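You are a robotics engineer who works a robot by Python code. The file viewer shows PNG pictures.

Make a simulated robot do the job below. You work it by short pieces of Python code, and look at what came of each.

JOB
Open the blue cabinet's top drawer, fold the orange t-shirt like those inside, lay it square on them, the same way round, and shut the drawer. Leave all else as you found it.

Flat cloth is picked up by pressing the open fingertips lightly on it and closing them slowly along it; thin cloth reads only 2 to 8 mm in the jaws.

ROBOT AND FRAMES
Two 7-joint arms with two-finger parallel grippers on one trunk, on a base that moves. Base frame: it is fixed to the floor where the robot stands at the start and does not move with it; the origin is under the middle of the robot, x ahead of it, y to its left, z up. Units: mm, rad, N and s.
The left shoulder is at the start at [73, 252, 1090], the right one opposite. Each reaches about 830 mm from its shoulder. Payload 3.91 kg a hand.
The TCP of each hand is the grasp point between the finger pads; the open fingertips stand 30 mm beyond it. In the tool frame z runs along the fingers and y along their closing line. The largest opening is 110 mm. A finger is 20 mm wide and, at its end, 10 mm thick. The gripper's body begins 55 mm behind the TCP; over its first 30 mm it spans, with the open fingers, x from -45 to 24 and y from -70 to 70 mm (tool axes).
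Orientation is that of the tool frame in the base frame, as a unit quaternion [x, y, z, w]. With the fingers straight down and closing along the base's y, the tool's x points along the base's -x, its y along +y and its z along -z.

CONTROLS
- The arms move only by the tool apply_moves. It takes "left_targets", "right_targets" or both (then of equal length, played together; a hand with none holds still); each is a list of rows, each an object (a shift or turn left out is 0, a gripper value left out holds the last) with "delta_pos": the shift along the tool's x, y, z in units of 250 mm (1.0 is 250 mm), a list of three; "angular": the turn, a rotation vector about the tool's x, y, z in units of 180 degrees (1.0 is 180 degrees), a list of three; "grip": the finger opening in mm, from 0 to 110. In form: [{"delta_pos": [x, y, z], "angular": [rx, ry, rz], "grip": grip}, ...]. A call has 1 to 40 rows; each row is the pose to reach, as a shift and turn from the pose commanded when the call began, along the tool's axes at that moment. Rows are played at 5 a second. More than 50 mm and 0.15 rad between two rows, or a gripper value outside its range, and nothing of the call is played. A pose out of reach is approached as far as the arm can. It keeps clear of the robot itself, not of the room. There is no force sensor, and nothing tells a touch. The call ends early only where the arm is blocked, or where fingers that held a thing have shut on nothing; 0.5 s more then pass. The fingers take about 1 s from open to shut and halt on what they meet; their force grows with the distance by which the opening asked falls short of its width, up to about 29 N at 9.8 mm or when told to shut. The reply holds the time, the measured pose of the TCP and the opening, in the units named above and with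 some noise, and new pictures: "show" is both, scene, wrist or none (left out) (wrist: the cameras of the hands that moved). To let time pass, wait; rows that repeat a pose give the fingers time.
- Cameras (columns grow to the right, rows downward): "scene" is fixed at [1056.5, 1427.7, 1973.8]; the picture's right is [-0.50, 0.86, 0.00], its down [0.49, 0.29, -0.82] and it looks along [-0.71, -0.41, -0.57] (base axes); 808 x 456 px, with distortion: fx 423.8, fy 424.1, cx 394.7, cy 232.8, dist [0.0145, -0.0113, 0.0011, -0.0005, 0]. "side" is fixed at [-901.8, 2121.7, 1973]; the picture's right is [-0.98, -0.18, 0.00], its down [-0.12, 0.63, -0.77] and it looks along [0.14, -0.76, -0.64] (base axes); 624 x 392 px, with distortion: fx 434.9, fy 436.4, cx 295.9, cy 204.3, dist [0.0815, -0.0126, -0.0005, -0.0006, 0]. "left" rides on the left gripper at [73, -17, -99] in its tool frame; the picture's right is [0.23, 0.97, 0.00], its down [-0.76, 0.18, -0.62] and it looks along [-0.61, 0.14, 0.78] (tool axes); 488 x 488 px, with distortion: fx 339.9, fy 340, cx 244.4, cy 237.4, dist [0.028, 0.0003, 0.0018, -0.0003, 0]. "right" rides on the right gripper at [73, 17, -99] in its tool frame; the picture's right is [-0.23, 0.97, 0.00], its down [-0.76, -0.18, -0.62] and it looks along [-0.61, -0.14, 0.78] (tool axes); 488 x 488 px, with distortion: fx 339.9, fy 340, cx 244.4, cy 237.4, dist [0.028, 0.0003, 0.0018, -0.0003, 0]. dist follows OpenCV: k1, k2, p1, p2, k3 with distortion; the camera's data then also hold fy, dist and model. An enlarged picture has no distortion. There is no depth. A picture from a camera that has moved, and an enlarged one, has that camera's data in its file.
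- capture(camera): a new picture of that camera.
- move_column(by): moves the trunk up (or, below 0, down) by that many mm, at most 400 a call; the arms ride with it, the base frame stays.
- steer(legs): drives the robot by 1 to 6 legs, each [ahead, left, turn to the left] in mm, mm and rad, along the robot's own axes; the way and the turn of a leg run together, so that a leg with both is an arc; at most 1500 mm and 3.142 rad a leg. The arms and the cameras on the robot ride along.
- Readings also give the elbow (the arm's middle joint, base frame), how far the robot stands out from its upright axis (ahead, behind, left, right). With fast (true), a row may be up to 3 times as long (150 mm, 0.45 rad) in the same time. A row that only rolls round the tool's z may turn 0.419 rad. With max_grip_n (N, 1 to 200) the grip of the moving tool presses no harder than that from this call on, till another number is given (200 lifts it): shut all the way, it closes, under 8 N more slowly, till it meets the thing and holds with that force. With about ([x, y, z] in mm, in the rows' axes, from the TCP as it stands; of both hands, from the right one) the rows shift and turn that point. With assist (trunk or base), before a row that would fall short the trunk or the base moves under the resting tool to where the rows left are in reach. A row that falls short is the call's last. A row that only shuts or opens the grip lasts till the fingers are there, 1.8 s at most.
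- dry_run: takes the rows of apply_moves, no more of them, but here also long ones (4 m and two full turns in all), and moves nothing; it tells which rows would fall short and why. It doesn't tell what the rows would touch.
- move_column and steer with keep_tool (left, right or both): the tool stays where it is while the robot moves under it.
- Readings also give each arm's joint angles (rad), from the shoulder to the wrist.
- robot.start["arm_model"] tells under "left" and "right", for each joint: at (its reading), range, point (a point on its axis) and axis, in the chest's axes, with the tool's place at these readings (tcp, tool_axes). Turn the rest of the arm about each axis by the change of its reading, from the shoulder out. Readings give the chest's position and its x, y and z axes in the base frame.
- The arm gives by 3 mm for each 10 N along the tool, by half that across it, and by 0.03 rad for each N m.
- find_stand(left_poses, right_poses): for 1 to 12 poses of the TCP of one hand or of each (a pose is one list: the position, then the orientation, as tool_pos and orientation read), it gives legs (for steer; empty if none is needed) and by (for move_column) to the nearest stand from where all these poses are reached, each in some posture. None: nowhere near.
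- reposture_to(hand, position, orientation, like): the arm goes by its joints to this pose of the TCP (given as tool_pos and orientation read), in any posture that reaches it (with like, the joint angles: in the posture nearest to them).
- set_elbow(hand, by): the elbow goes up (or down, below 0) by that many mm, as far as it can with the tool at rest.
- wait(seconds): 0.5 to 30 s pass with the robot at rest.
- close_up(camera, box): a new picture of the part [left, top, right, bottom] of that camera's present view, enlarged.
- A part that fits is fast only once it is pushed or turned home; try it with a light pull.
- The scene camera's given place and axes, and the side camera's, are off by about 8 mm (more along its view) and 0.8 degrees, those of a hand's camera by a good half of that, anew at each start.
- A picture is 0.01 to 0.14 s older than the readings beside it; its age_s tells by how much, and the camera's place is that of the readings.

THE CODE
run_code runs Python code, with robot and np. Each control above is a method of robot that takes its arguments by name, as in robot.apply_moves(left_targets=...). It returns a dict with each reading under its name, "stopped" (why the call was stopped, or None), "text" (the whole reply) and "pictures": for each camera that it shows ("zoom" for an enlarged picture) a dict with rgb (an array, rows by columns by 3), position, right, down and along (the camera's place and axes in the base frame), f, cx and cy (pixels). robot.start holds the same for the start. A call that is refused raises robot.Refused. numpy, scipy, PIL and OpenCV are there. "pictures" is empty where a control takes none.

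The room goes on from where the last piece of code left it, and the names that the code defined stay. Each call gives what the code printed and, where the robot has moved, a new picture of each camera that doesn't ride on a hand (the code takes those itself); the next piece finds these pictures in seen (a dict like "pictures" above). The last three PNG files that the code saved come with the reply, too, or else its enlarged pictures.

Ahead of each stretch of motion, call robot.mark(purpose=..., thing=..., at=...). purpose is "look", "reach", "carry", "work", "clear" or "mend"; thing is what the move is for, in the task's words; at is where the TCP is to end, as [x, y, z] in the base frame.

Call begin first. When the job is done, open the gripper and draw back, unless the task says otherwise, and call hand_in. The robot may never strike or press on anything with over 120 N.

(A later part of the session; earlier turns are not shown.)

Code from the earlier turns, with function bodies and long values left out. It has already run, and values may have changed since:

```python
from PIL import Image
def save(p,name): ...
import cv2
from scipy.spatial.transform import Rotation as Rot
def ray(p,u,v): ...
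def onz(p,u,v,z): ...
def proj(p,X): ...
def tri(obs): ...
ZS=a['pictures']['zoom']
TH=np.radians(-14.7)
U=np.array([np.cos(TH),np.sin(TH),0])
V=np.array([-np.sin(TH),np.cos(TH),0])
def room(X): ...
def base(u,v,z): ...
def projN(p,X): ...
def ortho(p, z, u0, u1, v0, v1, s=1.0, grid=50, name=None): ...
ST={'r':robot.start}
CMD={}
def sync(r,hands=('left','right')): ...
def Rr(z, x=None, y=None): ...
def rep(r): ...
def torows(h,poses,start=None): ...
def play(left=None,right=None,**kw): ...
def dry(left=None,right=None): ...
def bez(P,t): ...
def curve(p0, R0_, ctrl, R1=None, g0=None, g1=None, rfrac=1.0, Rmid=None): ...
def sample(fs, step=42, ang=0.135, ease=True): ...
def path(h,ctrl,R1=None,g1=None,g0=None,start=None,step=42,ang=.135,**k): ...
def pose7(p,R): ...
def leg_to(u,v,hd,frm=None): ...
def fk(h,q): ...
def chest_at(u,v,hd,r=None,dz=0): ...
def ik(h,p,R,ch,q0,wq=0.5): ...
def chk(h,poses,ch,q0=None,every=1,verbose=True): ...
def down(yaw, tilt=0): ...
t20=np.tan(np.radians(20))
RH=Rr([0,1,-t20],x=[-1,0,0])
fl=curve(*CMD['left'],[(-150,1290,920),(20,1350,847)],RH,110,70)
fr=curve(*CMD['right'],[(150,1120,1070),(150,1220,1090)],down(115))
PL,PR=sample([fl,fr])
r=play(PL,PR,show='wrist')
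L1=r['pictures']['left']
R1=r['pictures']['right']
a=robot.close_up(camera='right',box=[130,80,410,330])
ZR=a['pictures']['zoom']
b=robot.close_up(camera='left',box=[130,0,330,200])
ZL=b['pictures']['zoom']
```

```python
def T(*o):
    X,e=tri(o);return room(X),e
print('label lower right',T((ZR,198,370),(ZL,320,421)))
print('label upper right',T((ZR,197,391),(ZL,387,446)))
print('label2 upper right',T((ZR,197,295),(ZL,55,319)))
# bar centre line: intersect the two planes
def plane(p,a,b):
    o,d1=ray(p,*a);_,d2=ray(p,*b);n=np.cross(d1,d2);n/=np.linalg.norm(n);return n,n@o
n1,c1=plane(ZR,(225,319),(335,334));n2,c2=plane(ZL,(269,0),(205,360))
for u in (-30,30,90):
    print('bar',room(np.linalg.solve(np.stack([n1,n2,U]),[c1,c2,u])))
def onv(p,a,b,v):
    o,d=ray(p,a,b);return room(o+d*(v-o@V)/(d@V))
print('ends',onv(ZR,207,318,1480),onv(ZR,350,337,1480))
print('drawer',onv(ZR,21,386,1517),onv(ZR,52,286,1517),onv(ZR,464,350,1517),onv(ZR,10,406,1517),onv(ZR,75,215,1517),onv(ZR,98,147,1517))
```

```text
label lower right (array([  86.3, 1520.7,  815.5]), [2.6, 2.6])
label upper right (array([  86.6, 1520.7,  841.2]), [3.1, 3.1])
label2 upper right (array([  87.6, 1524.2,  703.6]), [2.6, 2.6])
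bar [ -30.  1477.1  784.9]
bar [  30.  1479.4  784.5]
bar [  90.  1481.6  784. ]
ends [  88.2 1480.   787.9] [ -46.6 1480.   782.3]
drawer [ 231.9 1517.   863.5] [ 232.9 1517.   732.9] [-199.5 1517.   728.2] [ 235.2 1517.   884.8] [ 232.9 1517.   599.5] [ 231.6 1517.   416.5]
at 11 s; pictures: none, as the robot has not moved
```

```python
robot.mark(purpose='reach',thing="top drawer handle",at=base(20,1473,787).tolist())
P=path('left',[(20,1410,810),(20,1473,787)],RH,g1=46,g0=70,step=35,rfrac=.6)
r=play(P,show='wrist');L2=r['pictures']['left'];save(L2,'l.png')
```

```text
t=12.4 stopped=None robot(room)=[ 48.3 755.8] hd=90.0 chest=[  47.9  808.1 1100. ] travel=[-354.0, 160.0]
 left [  20.8 1471.7  787.6] w=45.8 z=[0.0, 0.94, -0.34] x=[-1.0, -0.0, -0.0] elbow=[-196.8 1151.9 1019.8] q=[1.94, 0.05, -2.13, 1.14, 0.15, -1.0, 0.49]
 right [ 149.8 1218.8 1090.9] w=110.1 z=[0.0, 0.0, -1.0] x=[0.42, -0.91, -0.0] elbow=[ 428.7 1112.2 1203.8] q=[2.47, 0.49, -1.46, 1.73, 1.94, -1.79, 0.87]
at 12 s; pictures: scene, side, l.png
```

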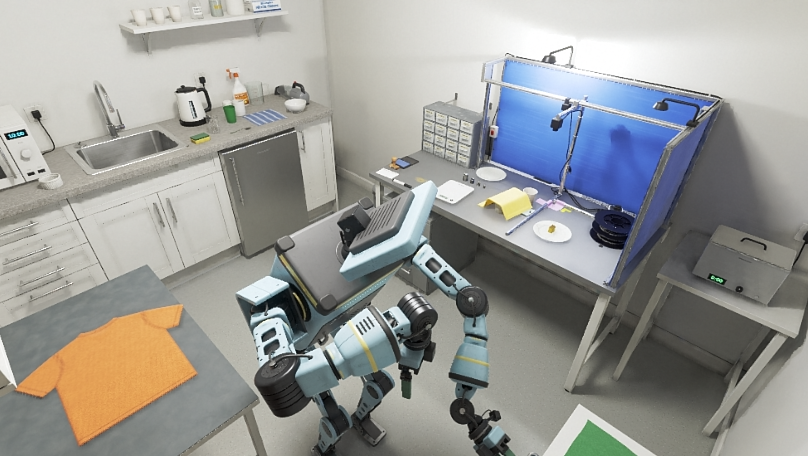

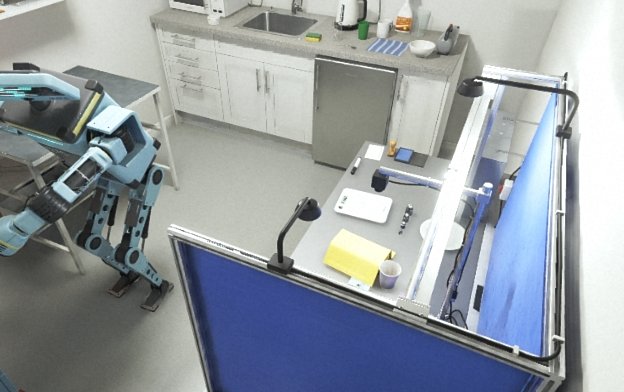

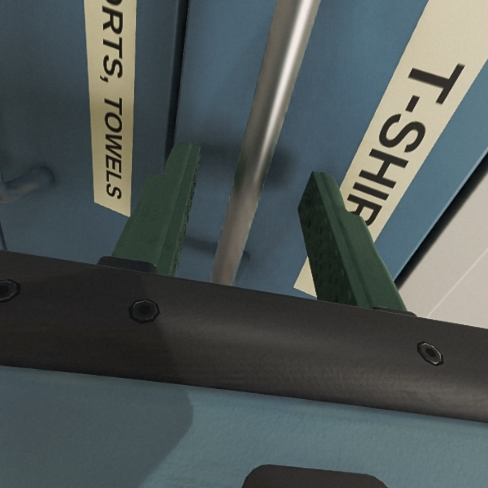

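```python
r=play([(*CMD['left'],0)])
if 6<r['left_width']<20:
    robot.mark(purpose='work',thing="top drawer, pull open",at=base(20,1213,787).tolist())
    P=path('left',[(20,1213,787)],step=25)
    r=play(P,show='wrist');L3=r['pictures']['left'];save(L3,'l.png')
    R3=robot.capture(camera='right')['pictures']['right'];save(R3,'r.png')
```

```text
t=13.1 stopped=None robot(room)=[ 48.3 755.8] hd=90.0 chest=[  47.9  808.4 1099.9] travel=[-354.0, 160.0]
 left [  20.7 1471.1  784.9] w=11.8 z=[0.0, 0.94, -0.34] x=[-1.0, 0.0, -0.01] elbow=[-196.7 1151.9 1019.1] q=[1.94, 0.05, -2.13, 1.14, 0.15, -1.0, 0.49]
 right [ 149.9 1219.3 1090.6] w=110.1 z=[0.01, 0.0, -1.0] x=[0.42, -0.91, 0.0] elbow=[ 428.7 1112.2 1203.8] q=[2.47, 0.49, -1.46, 1.73, 1.94, -1.79, 0.87]
t=15.9 stopped=None robot(room)=[ 48.3 755.8] hd=90.0 chest=[  47.3  809.1 1100.5] travel=[-354.0, 160.0]
 left [  18.8 1213.8  784.8] w=11.8 z=[-0.0, 0.94, -0.34] x=[-1.0, -0.0, -0.01] elbow=[-224.2 1146.6 1003.1] q=[1.89, 0.13, -2.21, 2.03, 0.04, -1.84, 0.65]
 right [ 149.5 1220.3 1089.8] w=110.1 z=[0.0, 0.0, -1.0] x=[0.42, -0.91, 0.0] elbow=[ 428.7 1112.2 1203.8] q=[2.47, 0.49, -1.46, 1.73, 1.94, -1.79, 0.87]
at 16 s; pictures: scene, side, l.png, r.png
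```

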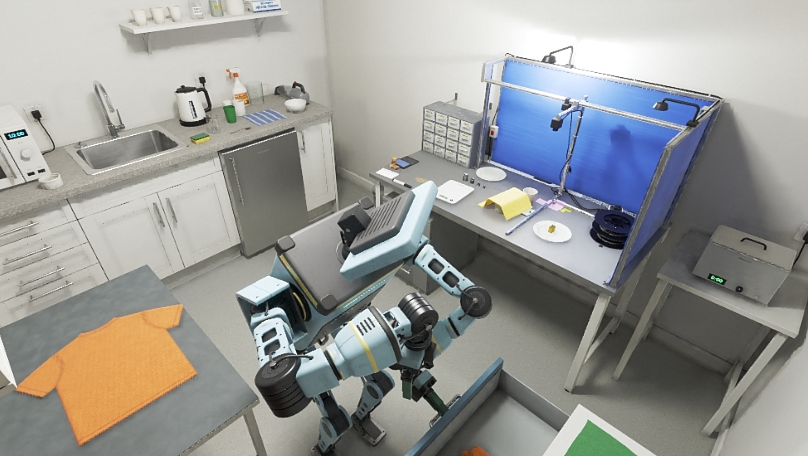

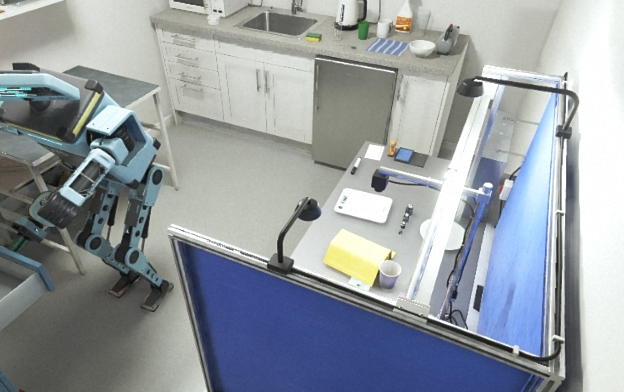

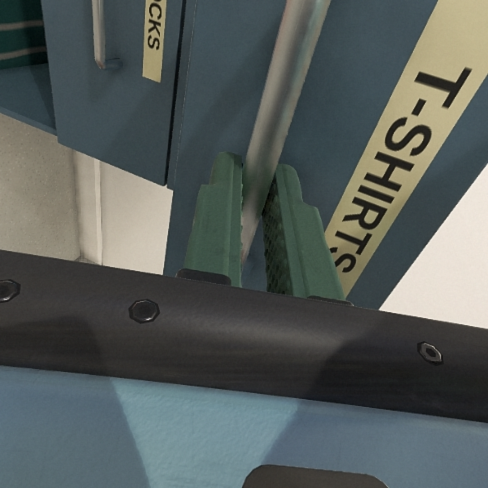

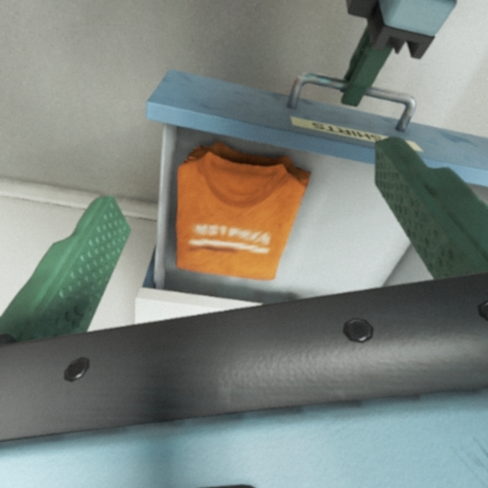

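```python
a=robot.close_up(camera='right',box=[150,120,330,300]); ZR=a['pictures']['zoom'];Image.fromarray(ZR['rgb']).resize((976,976),Image.BICUBIC).save('a.png')
b=robot.close_up(camera='scene',box=[420,390,540,456]); ZC=b['pictures']['zoom'];save(ZC,'b.png')
ortho(ZR,780,-50,280,1230,1580,s=2.5,grid=25,name='c.png');
```

```text
at 16 s; pictures: a.png, b.png, c.png
```

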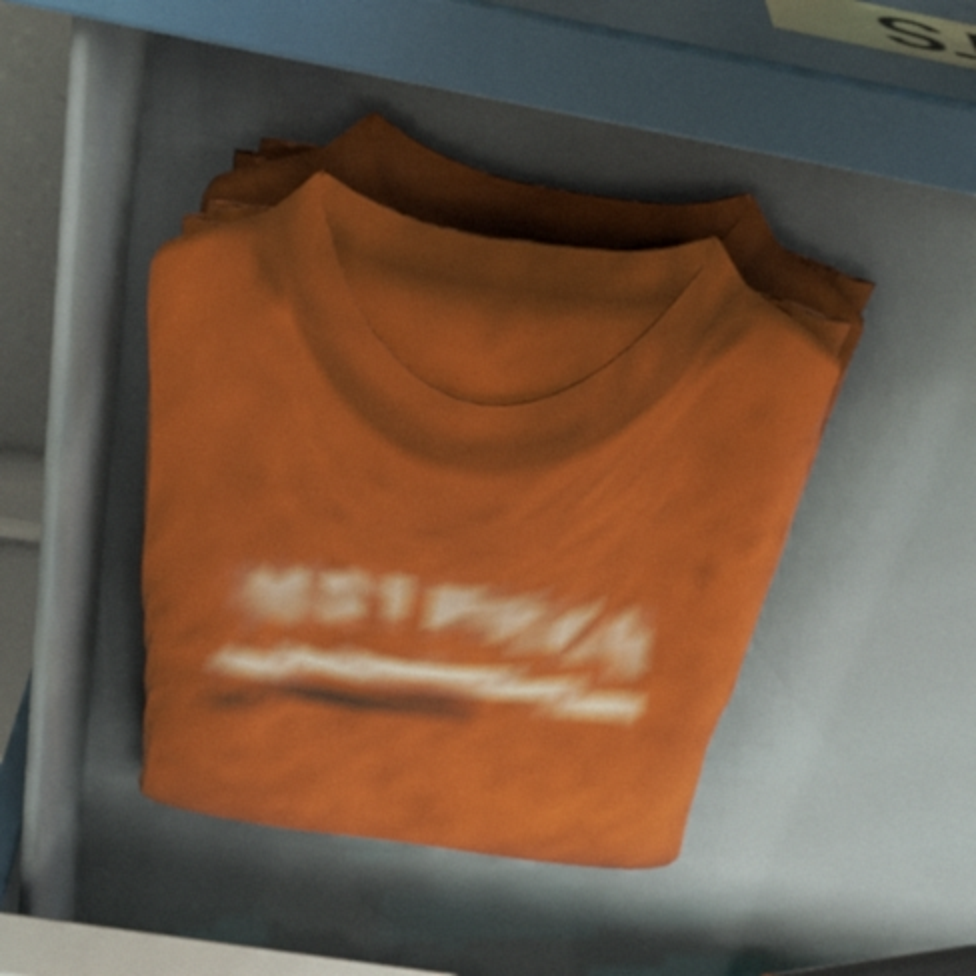

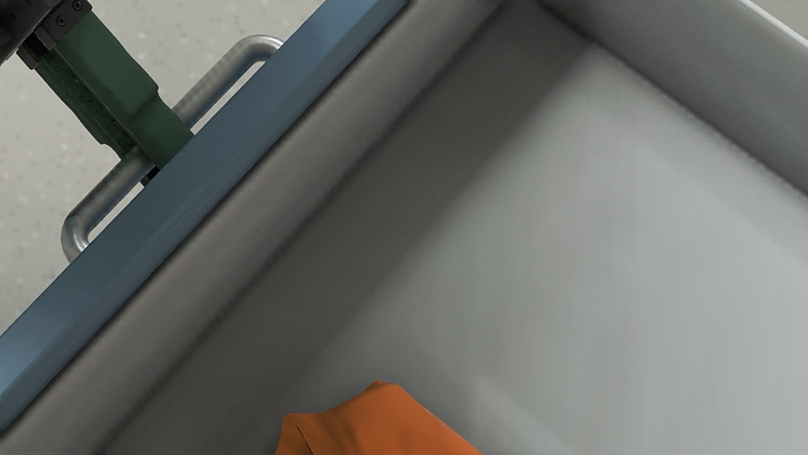

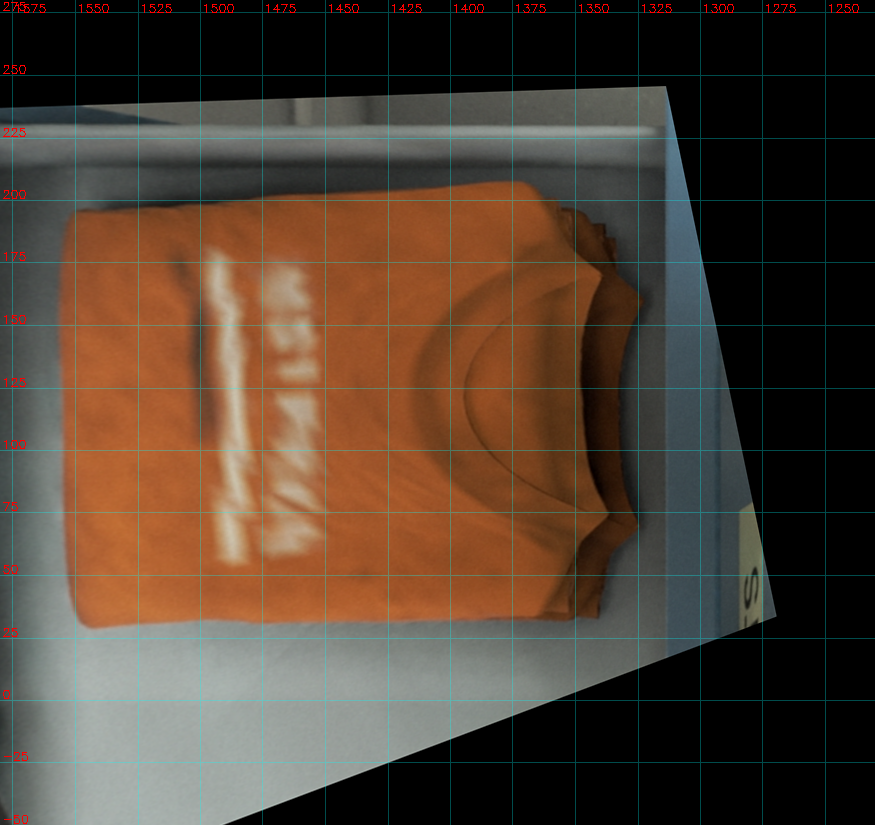

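```python
print(T((ZC,288,414),(ZR,358,118.5)))
print(T((ZC,378,381),(ZR,425,161)))
print('drawer inner corner bottom',[room(onz(ZC,535,0,z)) for z in (740,750,760)])
P=path('left',[(20,1133,787)],step=18);dry(P)
```

```text
(array([  73.6, 1335.8,  783.9]), [1.5, 1.5])
(array([  33.5, 1353.3,  779.7]), [1.7, 1.7])
drawer inner corner bottom [array([-201.5, 1284.8,  740. ]), array([-194.5, 1287.7,  750. ]), array([-187.5, 1290.7,  760. ])]
DRY: every row is in reach
at 16 s; pictures: scene, side
```

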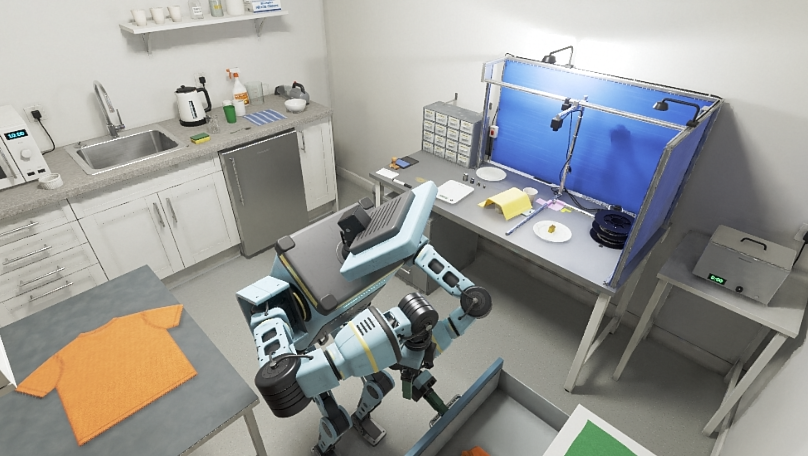

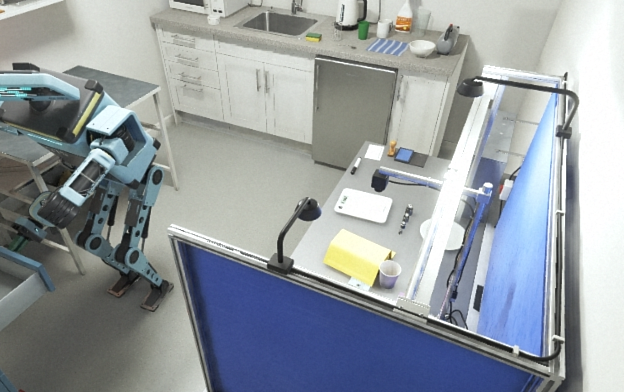

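```python
robot.mark(purpose='work',thing="top drawer, pull open",at=base(20,1118,787).tolist())
P=path('left',[(20,1118,786)],step=14)
r=play(P,show='wrist');L4=r['pictures']['left'];save(L4,'l.png')
R4=robot.capture(camera='right')['pictures']['right'];save(R4,'r.png')
```

```text
t=20.2 stopped=None robot(room)=[ 48.3 755.8] hd=90.0 chest=[  47.1  808.5 1100.2] travel=[-354.0, 160.0]
 left [  15.8 1120.7  786.2] w=11.8 z=[-0.01, 0.94, -0.34] x=[-1.0, -0.01, -0.01] elbow=[-243.8  806.4  759.1] q=[0.44, 0.2, -1.08, 2.19, -1.05, -1.31, -0.55]
 right [ 149.3 1219.7 1090.2] w=110.1 z=[0.01, 0.0, -1.0] x=[0.42, -0.91, 0.0] elbow=[ 428.7 1112.2 1203.8] q=[2.47, 0.49, -1.46, 1.73, 1.94, -1.79, 0.87]
at 20 s; pictures: scene, side, l.png, r.png
```

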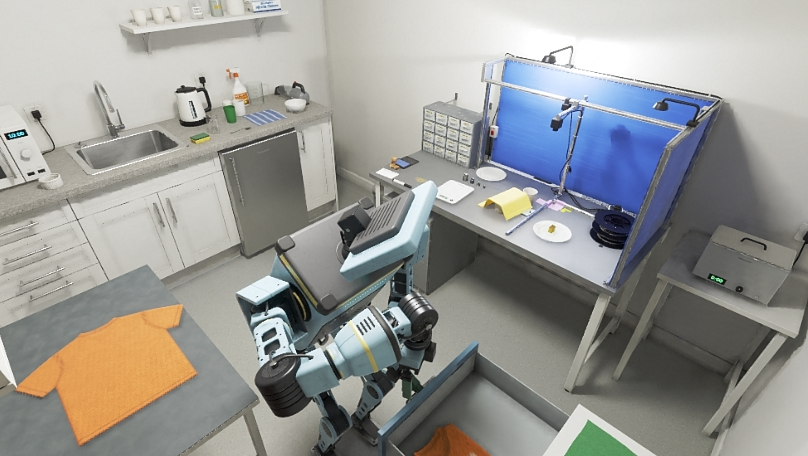

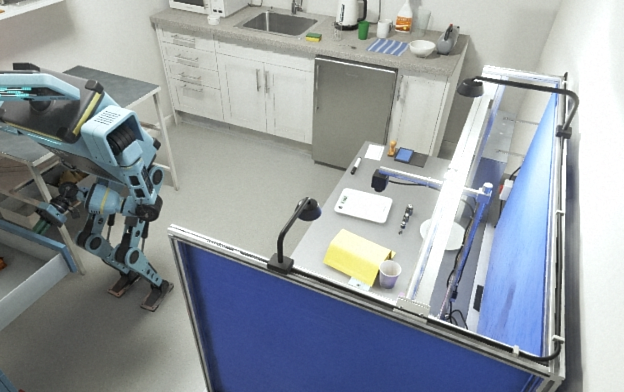

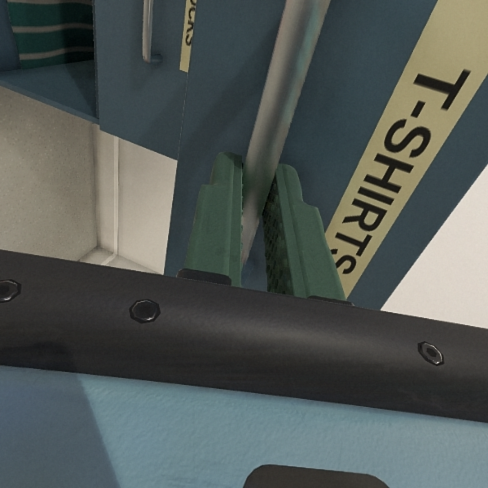

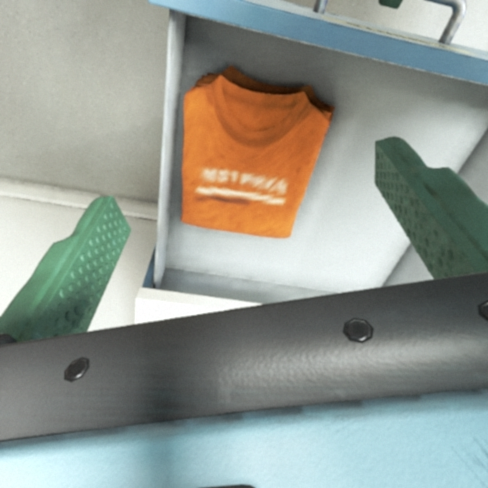

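```python
a=robot.close_up(camera='right',box=[160,50,360,250]); ZR2=a['pictures']['zoom'];Image.fromarray(ZR2['rgb']).resize((976,976),Image.BICUBIC).save('a.png')
b=robot.close_up(camera='scene',box=[390,390,510,456]); ZC2=b['pictures']['zoom'];save(ZC2,'b.png')
ortho(ZR2,782,-30,260,1180,1520,s=2.5,grid=25,name='c.png');
```

```text
at 20 s; pictures: a.png, b.png, c.png
```

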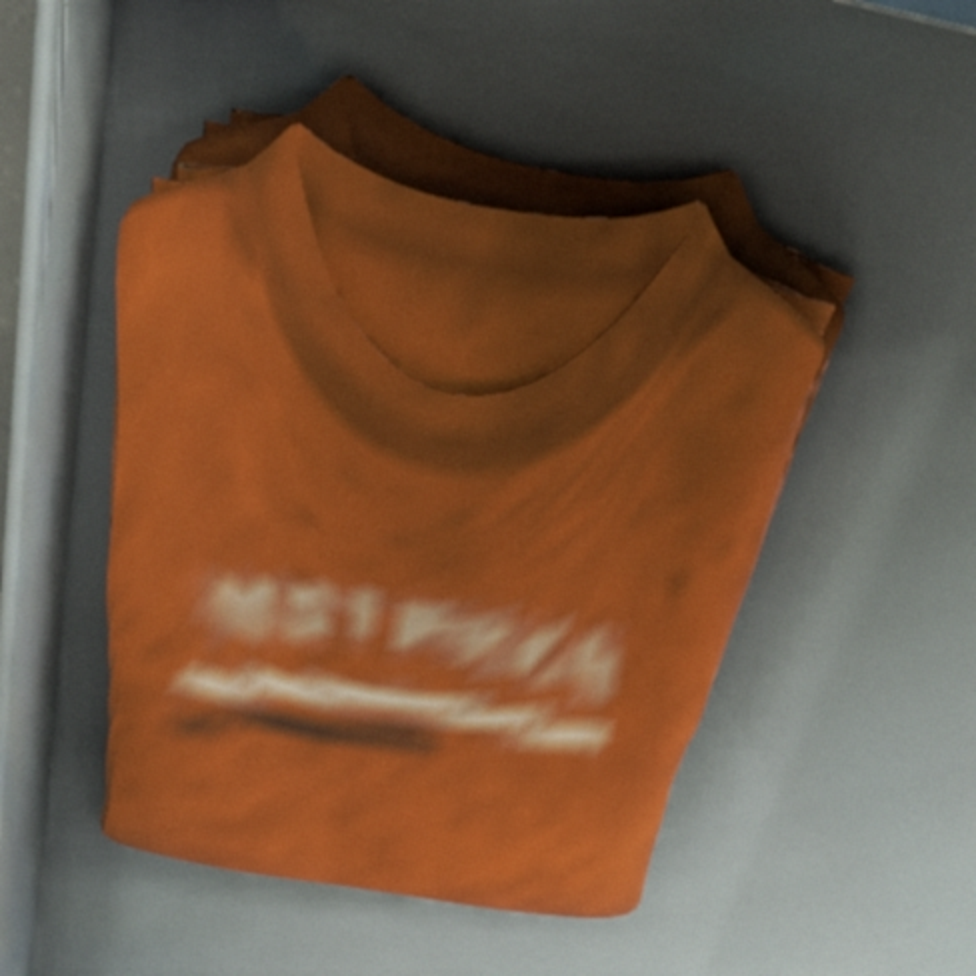

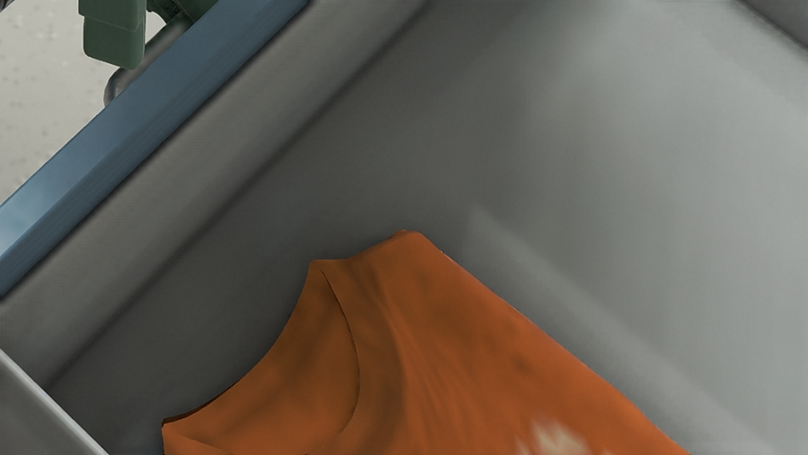

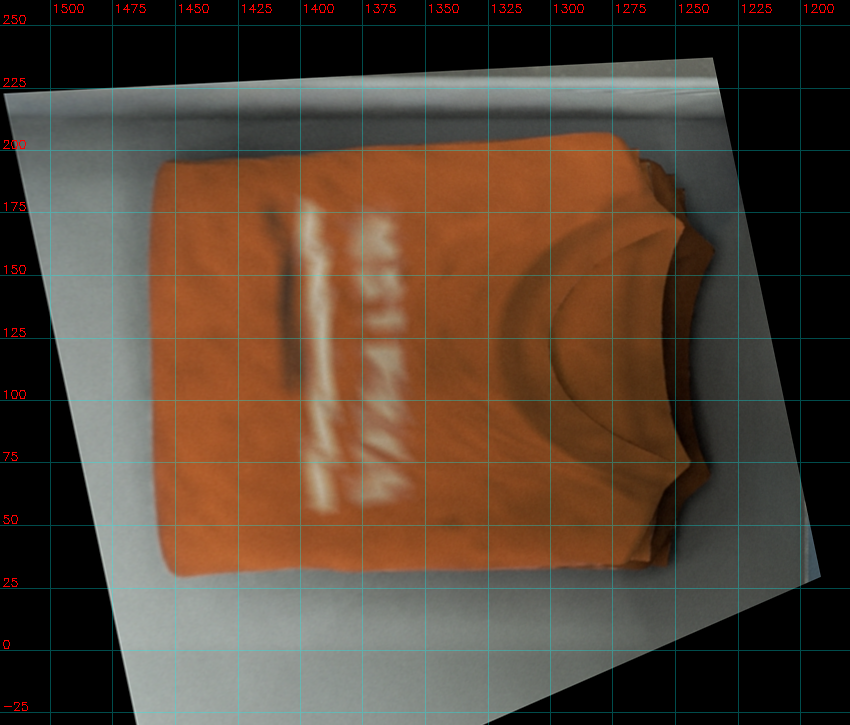

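```python
b=robot.close_up(camera='side',box=[0,225,70,295]); ZD2=b['pictures']['zoom'];save(ZD2,'a.png')
b=robot.close_up(camera='scene',box=[65,295,195,370]); save(b['pictures']['zoom'],'b.png')
```

```text
at 20 s; pictures: a.png, b.png
```

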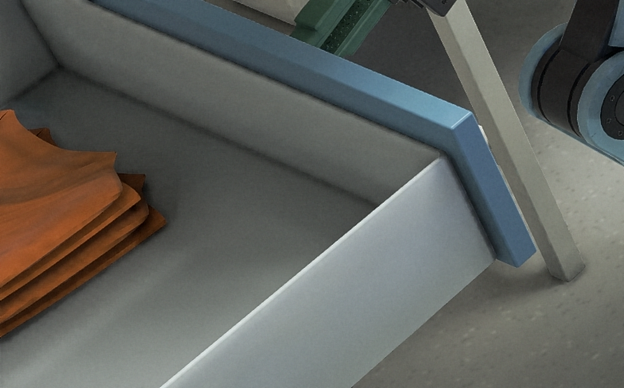

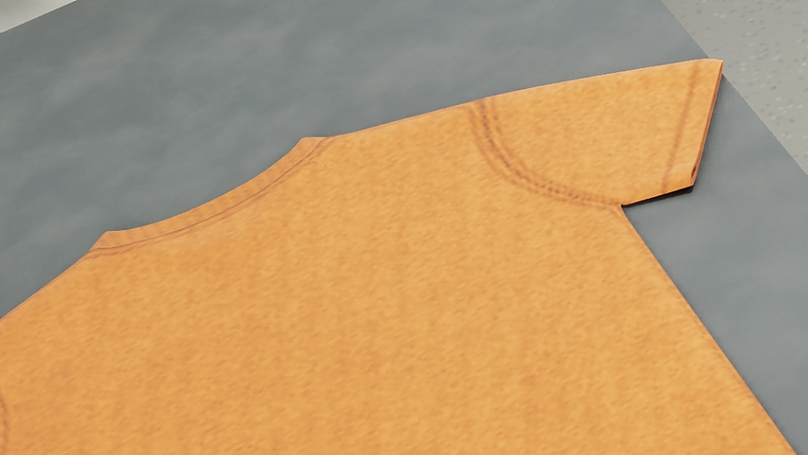

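```python
print('collar tips',T((ZC2,312,262),(ZR2,350,101),(ZD2,116,153)),T((ZC2,163,423),(ZR2,149,62),(ZD2,11,110)))
print('drawer front top-left inner',onv(ZD2,454,128,1186),'side wall top',onv(ZD2,441,155,1186),'floor corner',onv(ZD2,57,66,1190))
a=robot.close_up(camera='side',box=[60,170,200,330]); ZK=a['pictures']['zoom'];save(ZK,'a.png')
b=robot.close_up(camera='side',box=[0,0,120,75]); ZH=b['pictures']['zoom'];save(ZH,'b.png')
c=robot.close_up(camera='scene',box=[0,320,80,410]); ZH2=c['pictures']['zoom'];save(ZH2,'c.png')
```

```text
collar tips (array([  72.3, 1241.6,  779.4]), [3.3, 3.9, 2.2]) (array([ 169.7, 1244.1,  781. ]), [3.5, 2.8, 1.7])
drawer front top-left inner [-223.1 1186.   877.1] side wall top [-195.3 1186.   840.9] floor corner [ 210.3 1190.   756.4]
at 20 s; pictures: a.png, b.png, c.png
```

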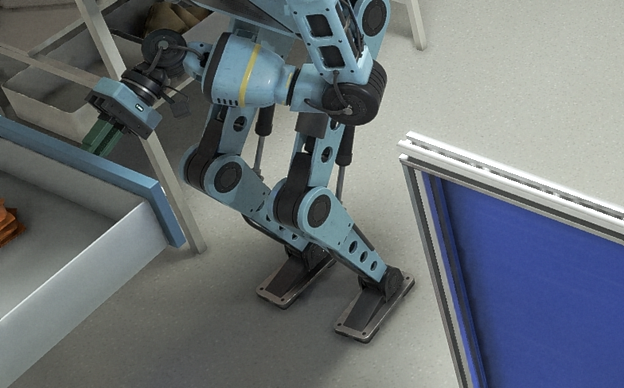

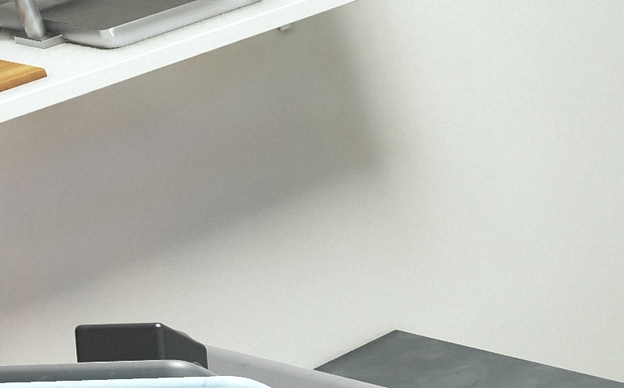

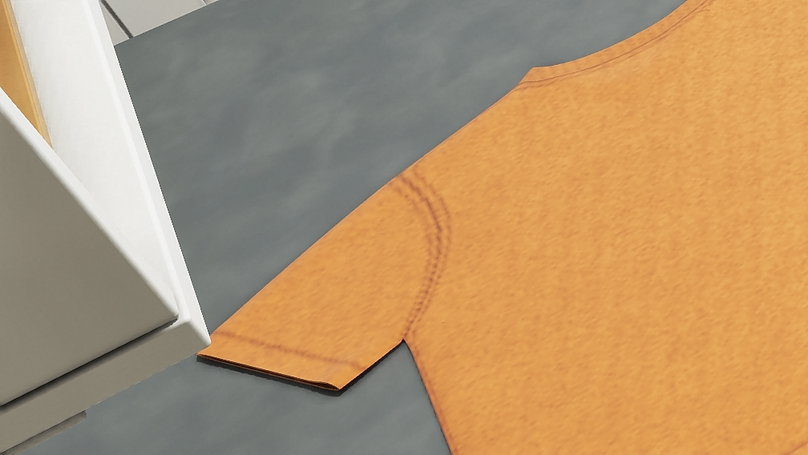

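```python
def onu(p,a,b,u):
    o,d=ray(p,a,b);return room(o+d*(u-o@U)/(d@U))
print('toes',room(onz(ZK,366,342,0)),room(onz(ZK,335,328,0)),room(onz(ZK,414,285,0)),room(onz(ZK,284,309,0)))
print('knee',onu(ZK,319,211,-100),onu(ZK,298,216,-100))
print('shelf',[onu(ZH,0,122,u) for u in (800,812,825)],[onu(ZH,357,0,u) for u in (800,812,825)])
qL=np.array(robot.start['left_joint angles']);qR=np.array([2.4,0.8,-1.6,1.9,1.8,-1.7,0.3])
for u0 in (180,210):
    ch=chest_at(u0,390,0);print(u0)
    chk('left',[(base(822,562,842),down(-90)),(base(742,562,920),down(-90)),(base(488,562,842),down(-90))],ch,qL)
    chk('right',[(base(895,268,842),down(90)),(base(742,268,1000),down(90)),(base(415,268,842),down(90))],ch,qR)
```

```text
toes [-88.3 824.3   0. ] [  0.1 823.4   0. ] [-85.1 646.5  -0. ] [142.2 830.9   0. ]
knee [-100.   839.2  442.5] [-100.   887.   474.5]
shelf [array([ 800. ,  437.2, 1263.6]), array([ 812. ,  429.7, 1259.8]), array([ 825. ,  421.5, 1255.6])] [array([ 800. ,    5.2, 1264.3]), array([ 812. ,   -4.6, 1260.5]), array([ 825. ,  -15.3, 1256.3])]
180
0 [822. 562. 842.] err 0.0 [2.08, 0.36, -1.74, 1.07, 1.64, -1.41, -0.87] elb [ 570.7  734.9 1079.1]
1 [742. 562. 920.] err 0.0 [2.24, 0.57, -1.71, 1.55, 1.68, -1.51, -0.6] elb [ 543.6  797.9 1125.2]
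2 [488. 562. 842.] err 5.3 [2.44, 0.7, -2.17, 2.48, 1.44, -1.14, 0.16] elb [ 510.7  838.4 1163.1]
0 [895. 268. 842.] err 14.6 [2.01, -0.1, -1.56, 0.19, 1.53, -1.46, -1.28] elb [ 576.7  204.4 1060.5]
1 [ 742.  268. 1000.] err 0.0 [2.25, 0.44, -1.5, 1.46, 1.69, -1.72, -0.54] elb [ 560.    24.  1139.6]
2 [415. 268. 842.] err 40.7 [1.69, 0.51, -1.49, 2.48, 1.32, -1.79, 0.37] elb [531.4   3.2 971.2]
210
0 [822. 562. 842.] err 0.0 [2.1, 0.45, -1.75, 1.27, 1.62, -1.4, -0.76] elb [ 592.   761.4 1083.3]
1 [742. 562. 920.] err 0.0 [2.25, 0.62, -1.71, 1.69, 1.68, -1.5, -0.52] elb [ 564.4  813.8 1127.1]
2 [488. 562. 842.] err 28.6 [2.7, 0.43, -2.46, 2.48, 1.53, -0.79, 0.23] elb [ 549.1  764.1 1246.1]
0 [895. 268. 842.] err 0.0 [2.05, 0.07, -1.7, 0.58, 1.65, -1.45, -1.06] elb [ 613.6  146.3 1067. ]
1 [ 742.  268. 1000.] err 0.0 [2.35, 0.5, -1.62, 1.6, 1.79, -1.63, -0.47] elb [ 578.3    7.7 1164.9]
2 [415. 268. 842.] err 59.3 [1.7, 0.42, -1.55, 2.48, 1.33, -1.8, 0.47] elb [570.7  30.  966. ]
at 20 s; pictures: none, as the robot has not moved
```

```python
def rel(x,y,z,stand=None):
    if stand is None:
        a,b,h=ST['r']['robot x, y, heading'];p=room([a,b,0]);stand=(p[0],p[1],np.degrees(h-TH))
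    c,s=np.cos(np.radians(stand[2])),np.sin(np.radians(stand[2]))
    return (stand[0]+c*x-s*y,stand[1]+s*x+c*y,z)
pL,RL=CMD['left']
back=room(pL)+np.array([0,-42,14])
P1=[(pL,RL,46)]
P2=path('left',[tuple(back)],step=25)
fl=curve(P2[-1][0],RL,[(-20,1060,900),rel(365,180,950)],down(0),46,36)
fr=curve(*CMD['right'],[rel(300,-105,950)],down(148),110,36)
PL,PR=sample([fl,fr])
PL=P2+PL;PR=[(*CMD['right'],None)]*len(P2)+PR
print(len(PL));dry(PL,PR)
chk('left',PL,chest_at(48.3,755.8,90),every=3);
```

```text
13
DRY: left hand would fall short: row 6, 7, 8, 9, 10, 11, 12, 13 (row 6: joint 4 at its end (1 is at the shoulder); short by 8.0 mm and 0.035 rad; another posture of the arm reaches the last pose; with assist the robot looks for a place from which the rows are in reach)
0 [  20. 1106.  790.] err 0.0 [0.41, 0.2, -1.12, 2.21, -1.08, -1.33, -0.56] elb [-243.6  798.6  759.1]
3 [  14.4 1074.2  813. ] err 0.0 [0.35, 0.18, -1.15, 2.34, -1.07, -1.43, -0.69] elb [-236.   778.   760.6]
6 [ -22.9 1075.4  871.3] err 28.5 [0.19, -0.37, -0.86, 2.48, -0.94, -1.66, -1.43] elb [-62.5 741.5 799.5]
9 [ -75.7 1093.2  918.8] err 94.1 [0.42, -0.37, -0.56, 2.48, -0.71, -1.98, -1.58] elb [-68.9 816.1 784.8]
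12 [-131.6 1120.8  950. ] err 183.4 [0.44, -0.37, -0.28, 2.48, -0.62, -1.98, -1.79] elb [-76.2 826.7 781.6]
at 20 s; pictures: scene, side
```

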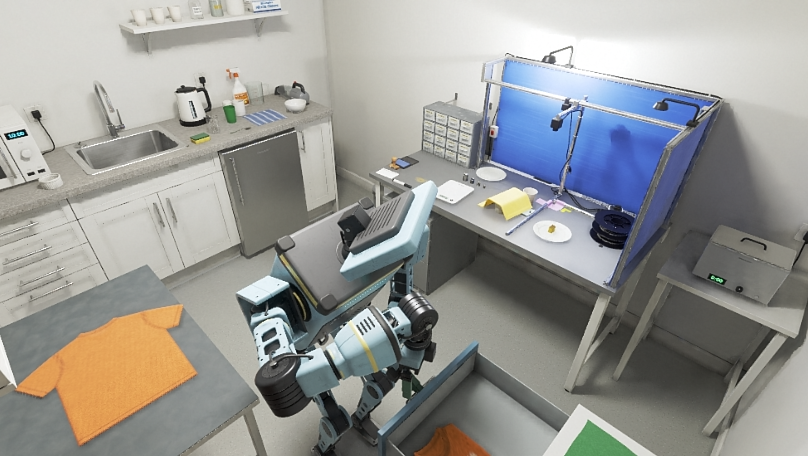

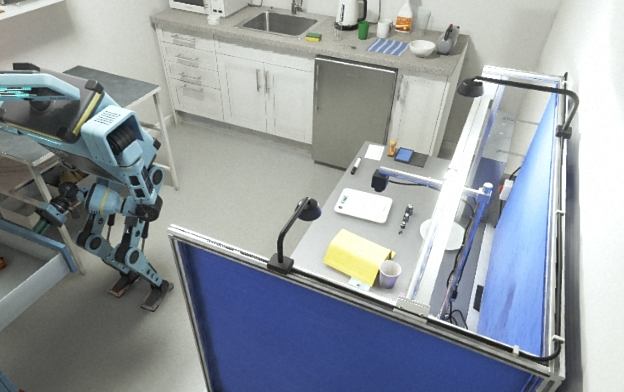

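```python
robot.mark(purpose='clear',thing="top drawer handle",at=base(16,780,786).tolist())
r=play([(*CMD['left'],40)])
r=robot.steer(legs=[leg_to(48,420,90)]);sync(r);rep(r)
tL=base(*rel(365,180,950));RLt=down(0)
q,e,el=ik('left',tL,RLt,chest_at(48,420,90),np.array([2.4,0.8,-1.8,2.2,1.6,-1.5,-0.3]));print(np.round(q,2).tolist(),e,el)
R5=robot.capture(camera='left')['pictures']['left'];save(R5,'l.png')
```

```text
t=21.1 stopped=None robot(room)=[ 48.3 755.8] hd=90.0 chest=[  47.7  808.  1100.4] travel=[-354.0, 160.0]
 left [  20.4 1116.9  787.5] w=39.8 z=[-0.0, 0.94, -0.34] x=[-1.0, -0.0, -0.0] elbow=[-241.2  805.1  758.8] q=[0.43, 0.19, -1.09, 2.19, -1.05, -1.31, -0.56]
 right [ 150.  1219.3 1090.1] w=110.1 z=[0.01, 0.0, -1.0] x=[0.42, -0.91, 0.0] elbow=[ 428.7 1112.2 1203.8] q=[2.47, 0.49, -1.46, 1.73, 1.94, -1.79, 0.87]
t=23.7 stopped=None robot(room)=[ 52.4 410. ] hd=90.2 chest=[  48.4  467.5 1100.2] travel=[-354.0, 160.0]
 left [ 20.8 777.  787. ] w=39.8 z=[0.0, 0.94, -0.34] x=[-1.0, 0.0, 0.0] elbow=[-242.   466.   758.9] q=[0.43, 0.19, -1.09, 2.19, -1.05, -1.31, -0.56]
 right [ 150.9  878.6 1090.3] w=110.1 z=[0.0, 0.0, -1.0] x=[0.42, -0.91, -0.0] elbow=[ 429.3  771.1 1204.1] q=[2.47, 0.49, -1.46, 1.73, 1.94, -1.79, 0.87]
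[2.44, 0.83, -1.74, 2.38, 1.78, -1.47, -0.05] 0.0004563821465526383 [-433.3  730.2 1166.1]
at 24 s; pictures: scene, side, l.png
```

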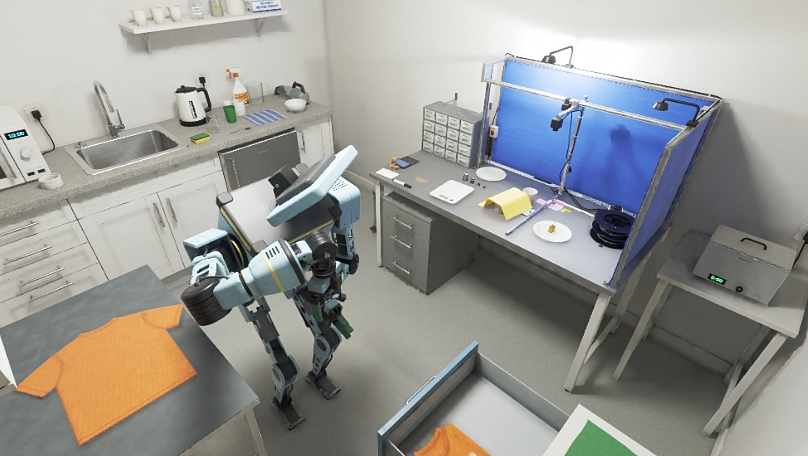

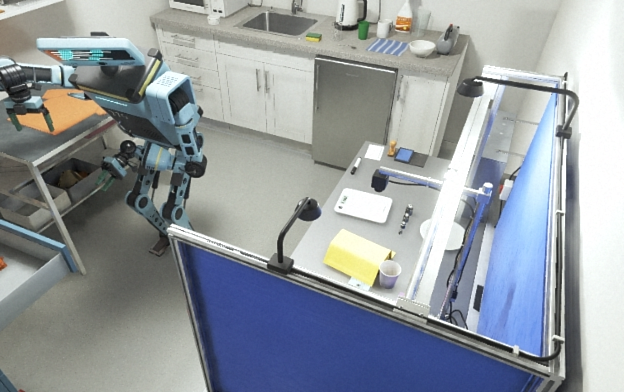

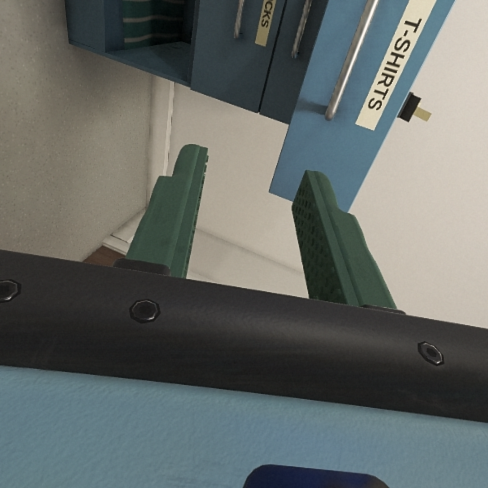

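```python
robot.mark(purpose='reach',thing="orange t-shirt, near hem corner and sleeve",at=base(505,565,842).tolist())
hd=np.degrees(ST['r']['robot x, y, heading'][2]-TH)
tL=base(*rel(375,200,990));RLt=down(hd-90)
r=robot.reposture_to(hand='left',position=tL.tolist(),orientation=RLt.as_quat().tolist(),like=[2.44,0.83,-1.74,2.3,1.78,-1.55,-0.05]);sync(r);rep(r)
r=robot.steer(legs=[leg_to(125,375,0)]);sync(r);rep(r)
L5=robot.capture(camera='left')['pictures']['left'];save(L5,'l.png')
R5=robot.capture(camera='right')['pictures']['right'];save(R5,'r.png')
```

```text
t=28.6 stopped=None robot(room)=[ 52.4 409.6] hd=90.2 chest=[  48.3  467.4 1100.7] travel=[-354.0, 160.0]
 left [-149.3  783.2  990.5] w=39.8 z=[0.0, -0.0, -1.0] x=[-1.0, -0.01, -0.0] elbow=[-446.7  702.6 1163.1] q=[2.43, 0.9, -1.61, 2.3, 1.87, -1.6, -0.17]
 right [ 150.7  878.6 1090.1] w=110.1 z=[0.01, 0.0, -1.0] x=[0.42, -0.91, 0.0] elbow=[ 429.5  770.3 1205. ] q=[2.48, 0.49, -1.47, 1.73, 1.94, -1.78, 0.86]
t=32.8 stopped=None robot(room)=[122.3 380.4] hd=-0.7 chest=[ 174.9  376.1 1100.5] travel=[-355.0, 160.0]
 left [493.6 569.3 990.6] w=39.8 z=[-0.0, 0.0, -1.0] x=[0.0, 1.0, 0.0] elbow=[ 416.3  868.1 1162. ] q=[2.42, 0.9, -1.61, 2.3, 1.87, -1.6, -0.17]
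 right [ 584.8  268.4 1090.5] w=110.1 z=[0.0, -0.0, -1.0] x=[-0.91, -0.41, -0.0] elbow=[ 473.9   -9.  1205.1] q=[2.48, 0.49, -1.47, 1.73, 1.94, -1.78, 0.86]
at 33 s; pictures: scene, side, l.png, r.png
```

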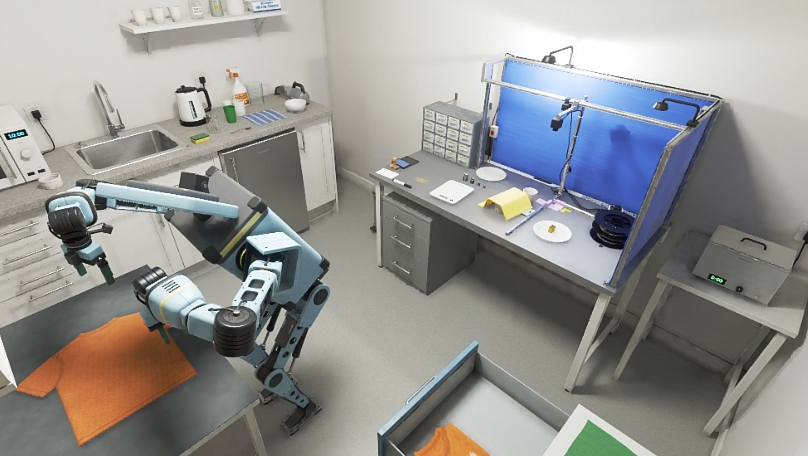

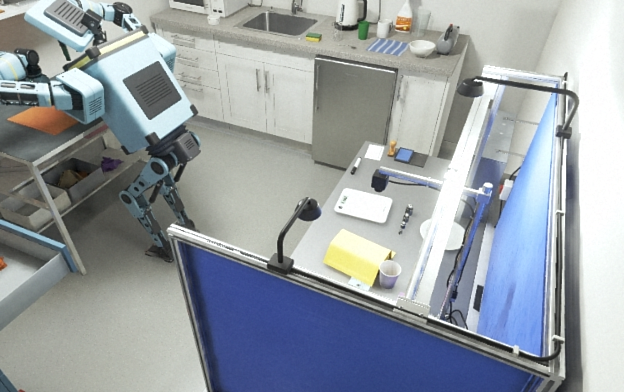

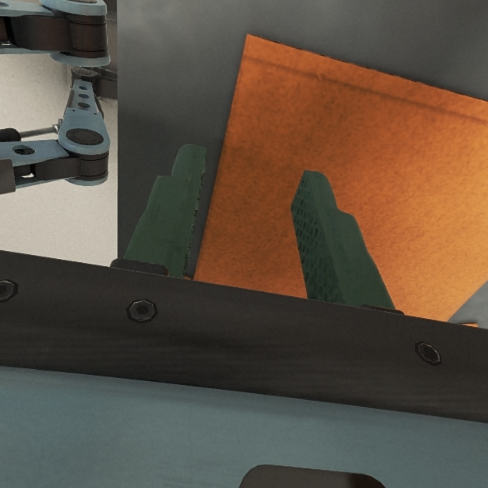

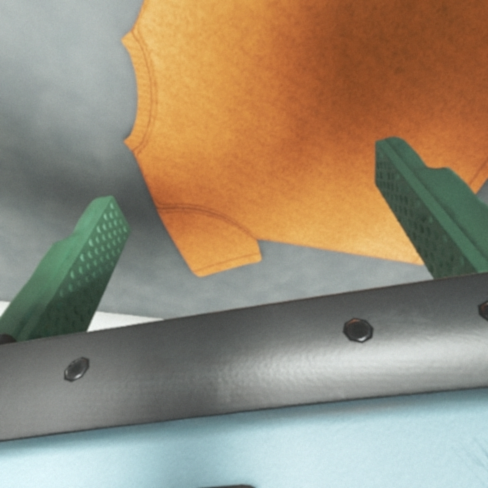

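```python
print('hemN',T((L5,247,34),(ZS,608,231)),room(onz(L5,247,34,817)))
print('pitF',T((R5,258,239),(ZS,220,265)),room(onz(R5,258,239,817)))
print('nkN',T((R5,121,40),(ZS,377,76)),room(onz(R5,121,40,817)))
print('nkF',T((R5,123,142),(ZS,290,119)),room(onz(R5,123,142,817)))
print('cuffF',room(onz(R5,261,261,817)),room(onz(R5,198,277,817)))
print('table edge',room(onz(L5,117,20,812)),room(onz(L5,117,250,812)))
robot.mark(purpose='reach',thing="orange t-shirt, near hem corner and sleeve",at=base(505,562,842).tolist())
fl=curve(*CMD['left'],[(506,562,895)],down(-90),40,38)
fr=curve(*CMD['right'],[(440,275,1010),(436,276,895)],down(58),110,40)
PL,PR=sample([fl,fr]);d=dry(PL,PR)
if 'every row' in d['text']:
    r=play(PL,PR,show='wrist');L6=r['pictures']['left'];R6=r['pictures']['right'];save(L6,'l.png');save(R6,'r.png')
```

```text
hemN (array([490.9, 609.4, 842.7]), [4.4, 4.4]) [487.5 607.  817. ]
pitF (array([814.2, 327.1, 817.2]), [12.3, 12.3]) [799.8 330.3 817. ]
nkN (array([593.3, 152.7, 836.6]), [10.3, 10.3]) [587.3 150.3 817. ]
nkF (array([697.1, 146.1, 825.9]), [10.6, 10.6]) [690.4 148.7 817. ]
cuffF [839.9 343.7 817. ] [891.1 255.6 817. ]
table edge [398.9 594.1 812. ] [397.2 380.6 812. ]
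DRY: every row is in reach
t=34.8 stopped=None robot(room)=[122.4 380.4] hd=-0.7 chest=[ 175.8  376.3 1100.3] travel=[-355.0, 160.0]
 left [506.9 562.2 894.7] w=39.8 z=[-0.0, -0.0, -1.0] x=[0.0, 1.0, -0.0] elbow=[ 433.8  860.2 1118. ] q=[2.24, 0.87, -1.75, 2.3, 1.6, -1.46, -0.15]
 right [436.3 276.7 894.6] w=40.2 z=[0.0, -0.0, -1.0] x=[-0.53, -0.85, 0.0] elbow=[ 487.7  -27.1 1107. ] q=[2.17, 0.55, -1.65, 2.4, 1.57, -1.5, 0.82]
at 35 s; pictures: scene, side, l.png, r.png
```

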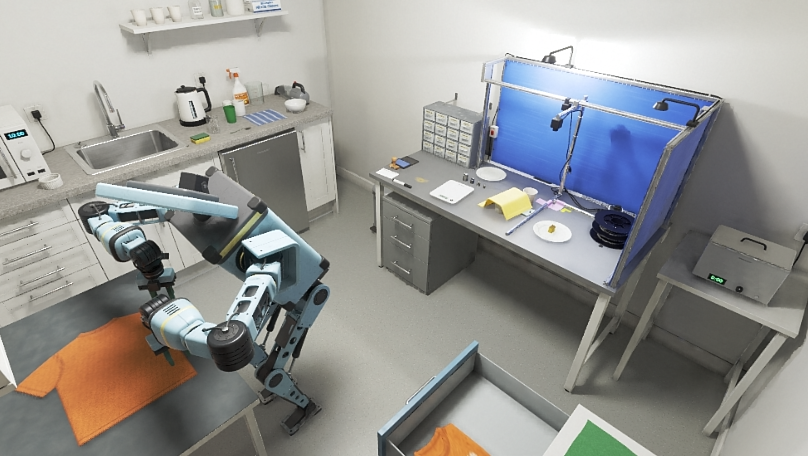

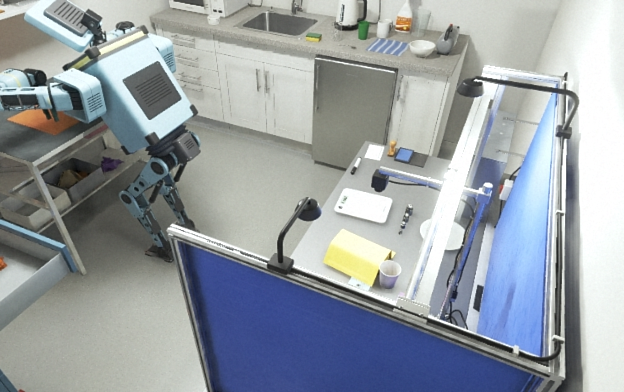

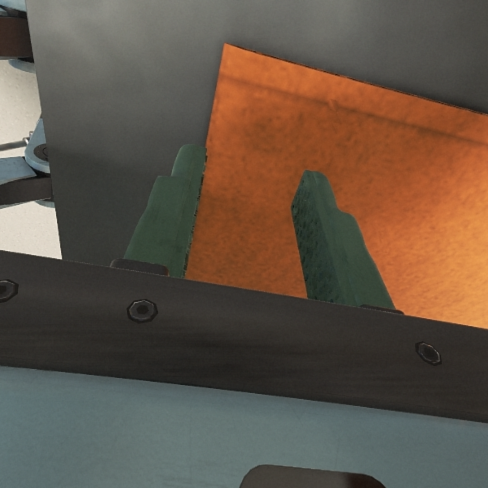

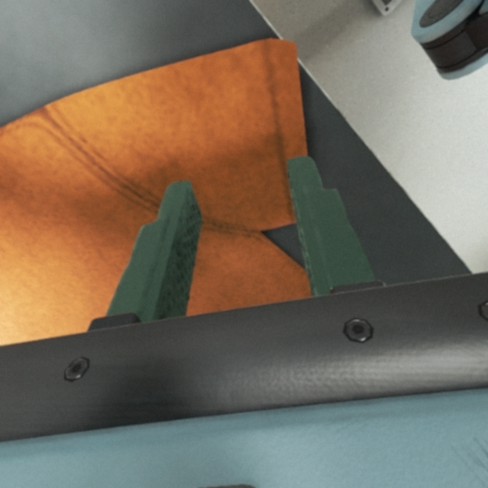

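```python
print('hemN L5-L6',T((L5,247,34),(L6,224,43)))
for z in (805,812,820,830): print(z,'hem',room(onz(L5,247,34,z)),room(onz(L6,224,43,z)),'pit',room(onz(R6,262,231,z)),'tip',room(onz(R6,296,42,z)),'edge',room(onz(L5,117,100,z))[0].round(1),room(onz(L6,44,120,z))[0].round(1),room(onz(R6,400,187,z))[0].round(1))
def fingers(h,p,r=None,col=(255,255,0),k=1):
    r=r or ST['r'];P=np.array(r[h+'_tool_pos']);R=Rot.from_quat(r[h+'_orientation']);w=r[h+'_width']
    im=cv2.resize(np.ascontiguousarray(p['rgb']),None,fx=k,fy=k,interpolation=cv2.INTER_CUBIC)
    for s in(1,-1):
        for z in(30,0):
            Q=[proj(p,P+R.apply([x,s*(w/2+y),z]))*k+(k-1)/2 for x,y in((10,0),(10,10),(-10,10),(-10,0))]
            cv2.polylines(im,[np.round(Q).astype(np.int32)],True,col,1)
    return im
zl=robot.close_up(camera='left',box=[150,110,370,330])['pictures']['zoom'];zr=robot.close_up(camera='right',box=[140,110,360,330])['pictures']['zoom']
Image.fromarray(fingers('left',zl,k=2)).save('a.png');Image.fromarray(fingers('right',zr,k=2)).save('b.png')
```

```text
hemN L5-L6 (array([487.7, 606.7, 817.4]), [0.4, 0.4])
805 hem [487.9 605.5 805. ] [487.6 604.3 805. ] pit [474.7 335.5 805. ] tip [384.3 263.  805. ] edge 396.2 397.7 389.2
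812 hem [487.7 606.4 812. ] [487.8 605.5 812. ] pit [471.2 331.3 812. ] tip [384.2 261.6 812. ] edge 398.2 401.2 389.0
820 hem [487.4 607.4 820. ] [488.  606.8 820. ] pit [467.2 326.6 820. ] tip [384.1 260.  820. ] edge 400.5 405.2 388.6
830 hem [487.1 608.7 830. ] [488.2 608.5 830. ] pit [462.3 320.7 830. ] tip [383.9 257.9 830. ] edge 403.4 410.2 388.2
at 35 s; pictures: a.png, b.png
```

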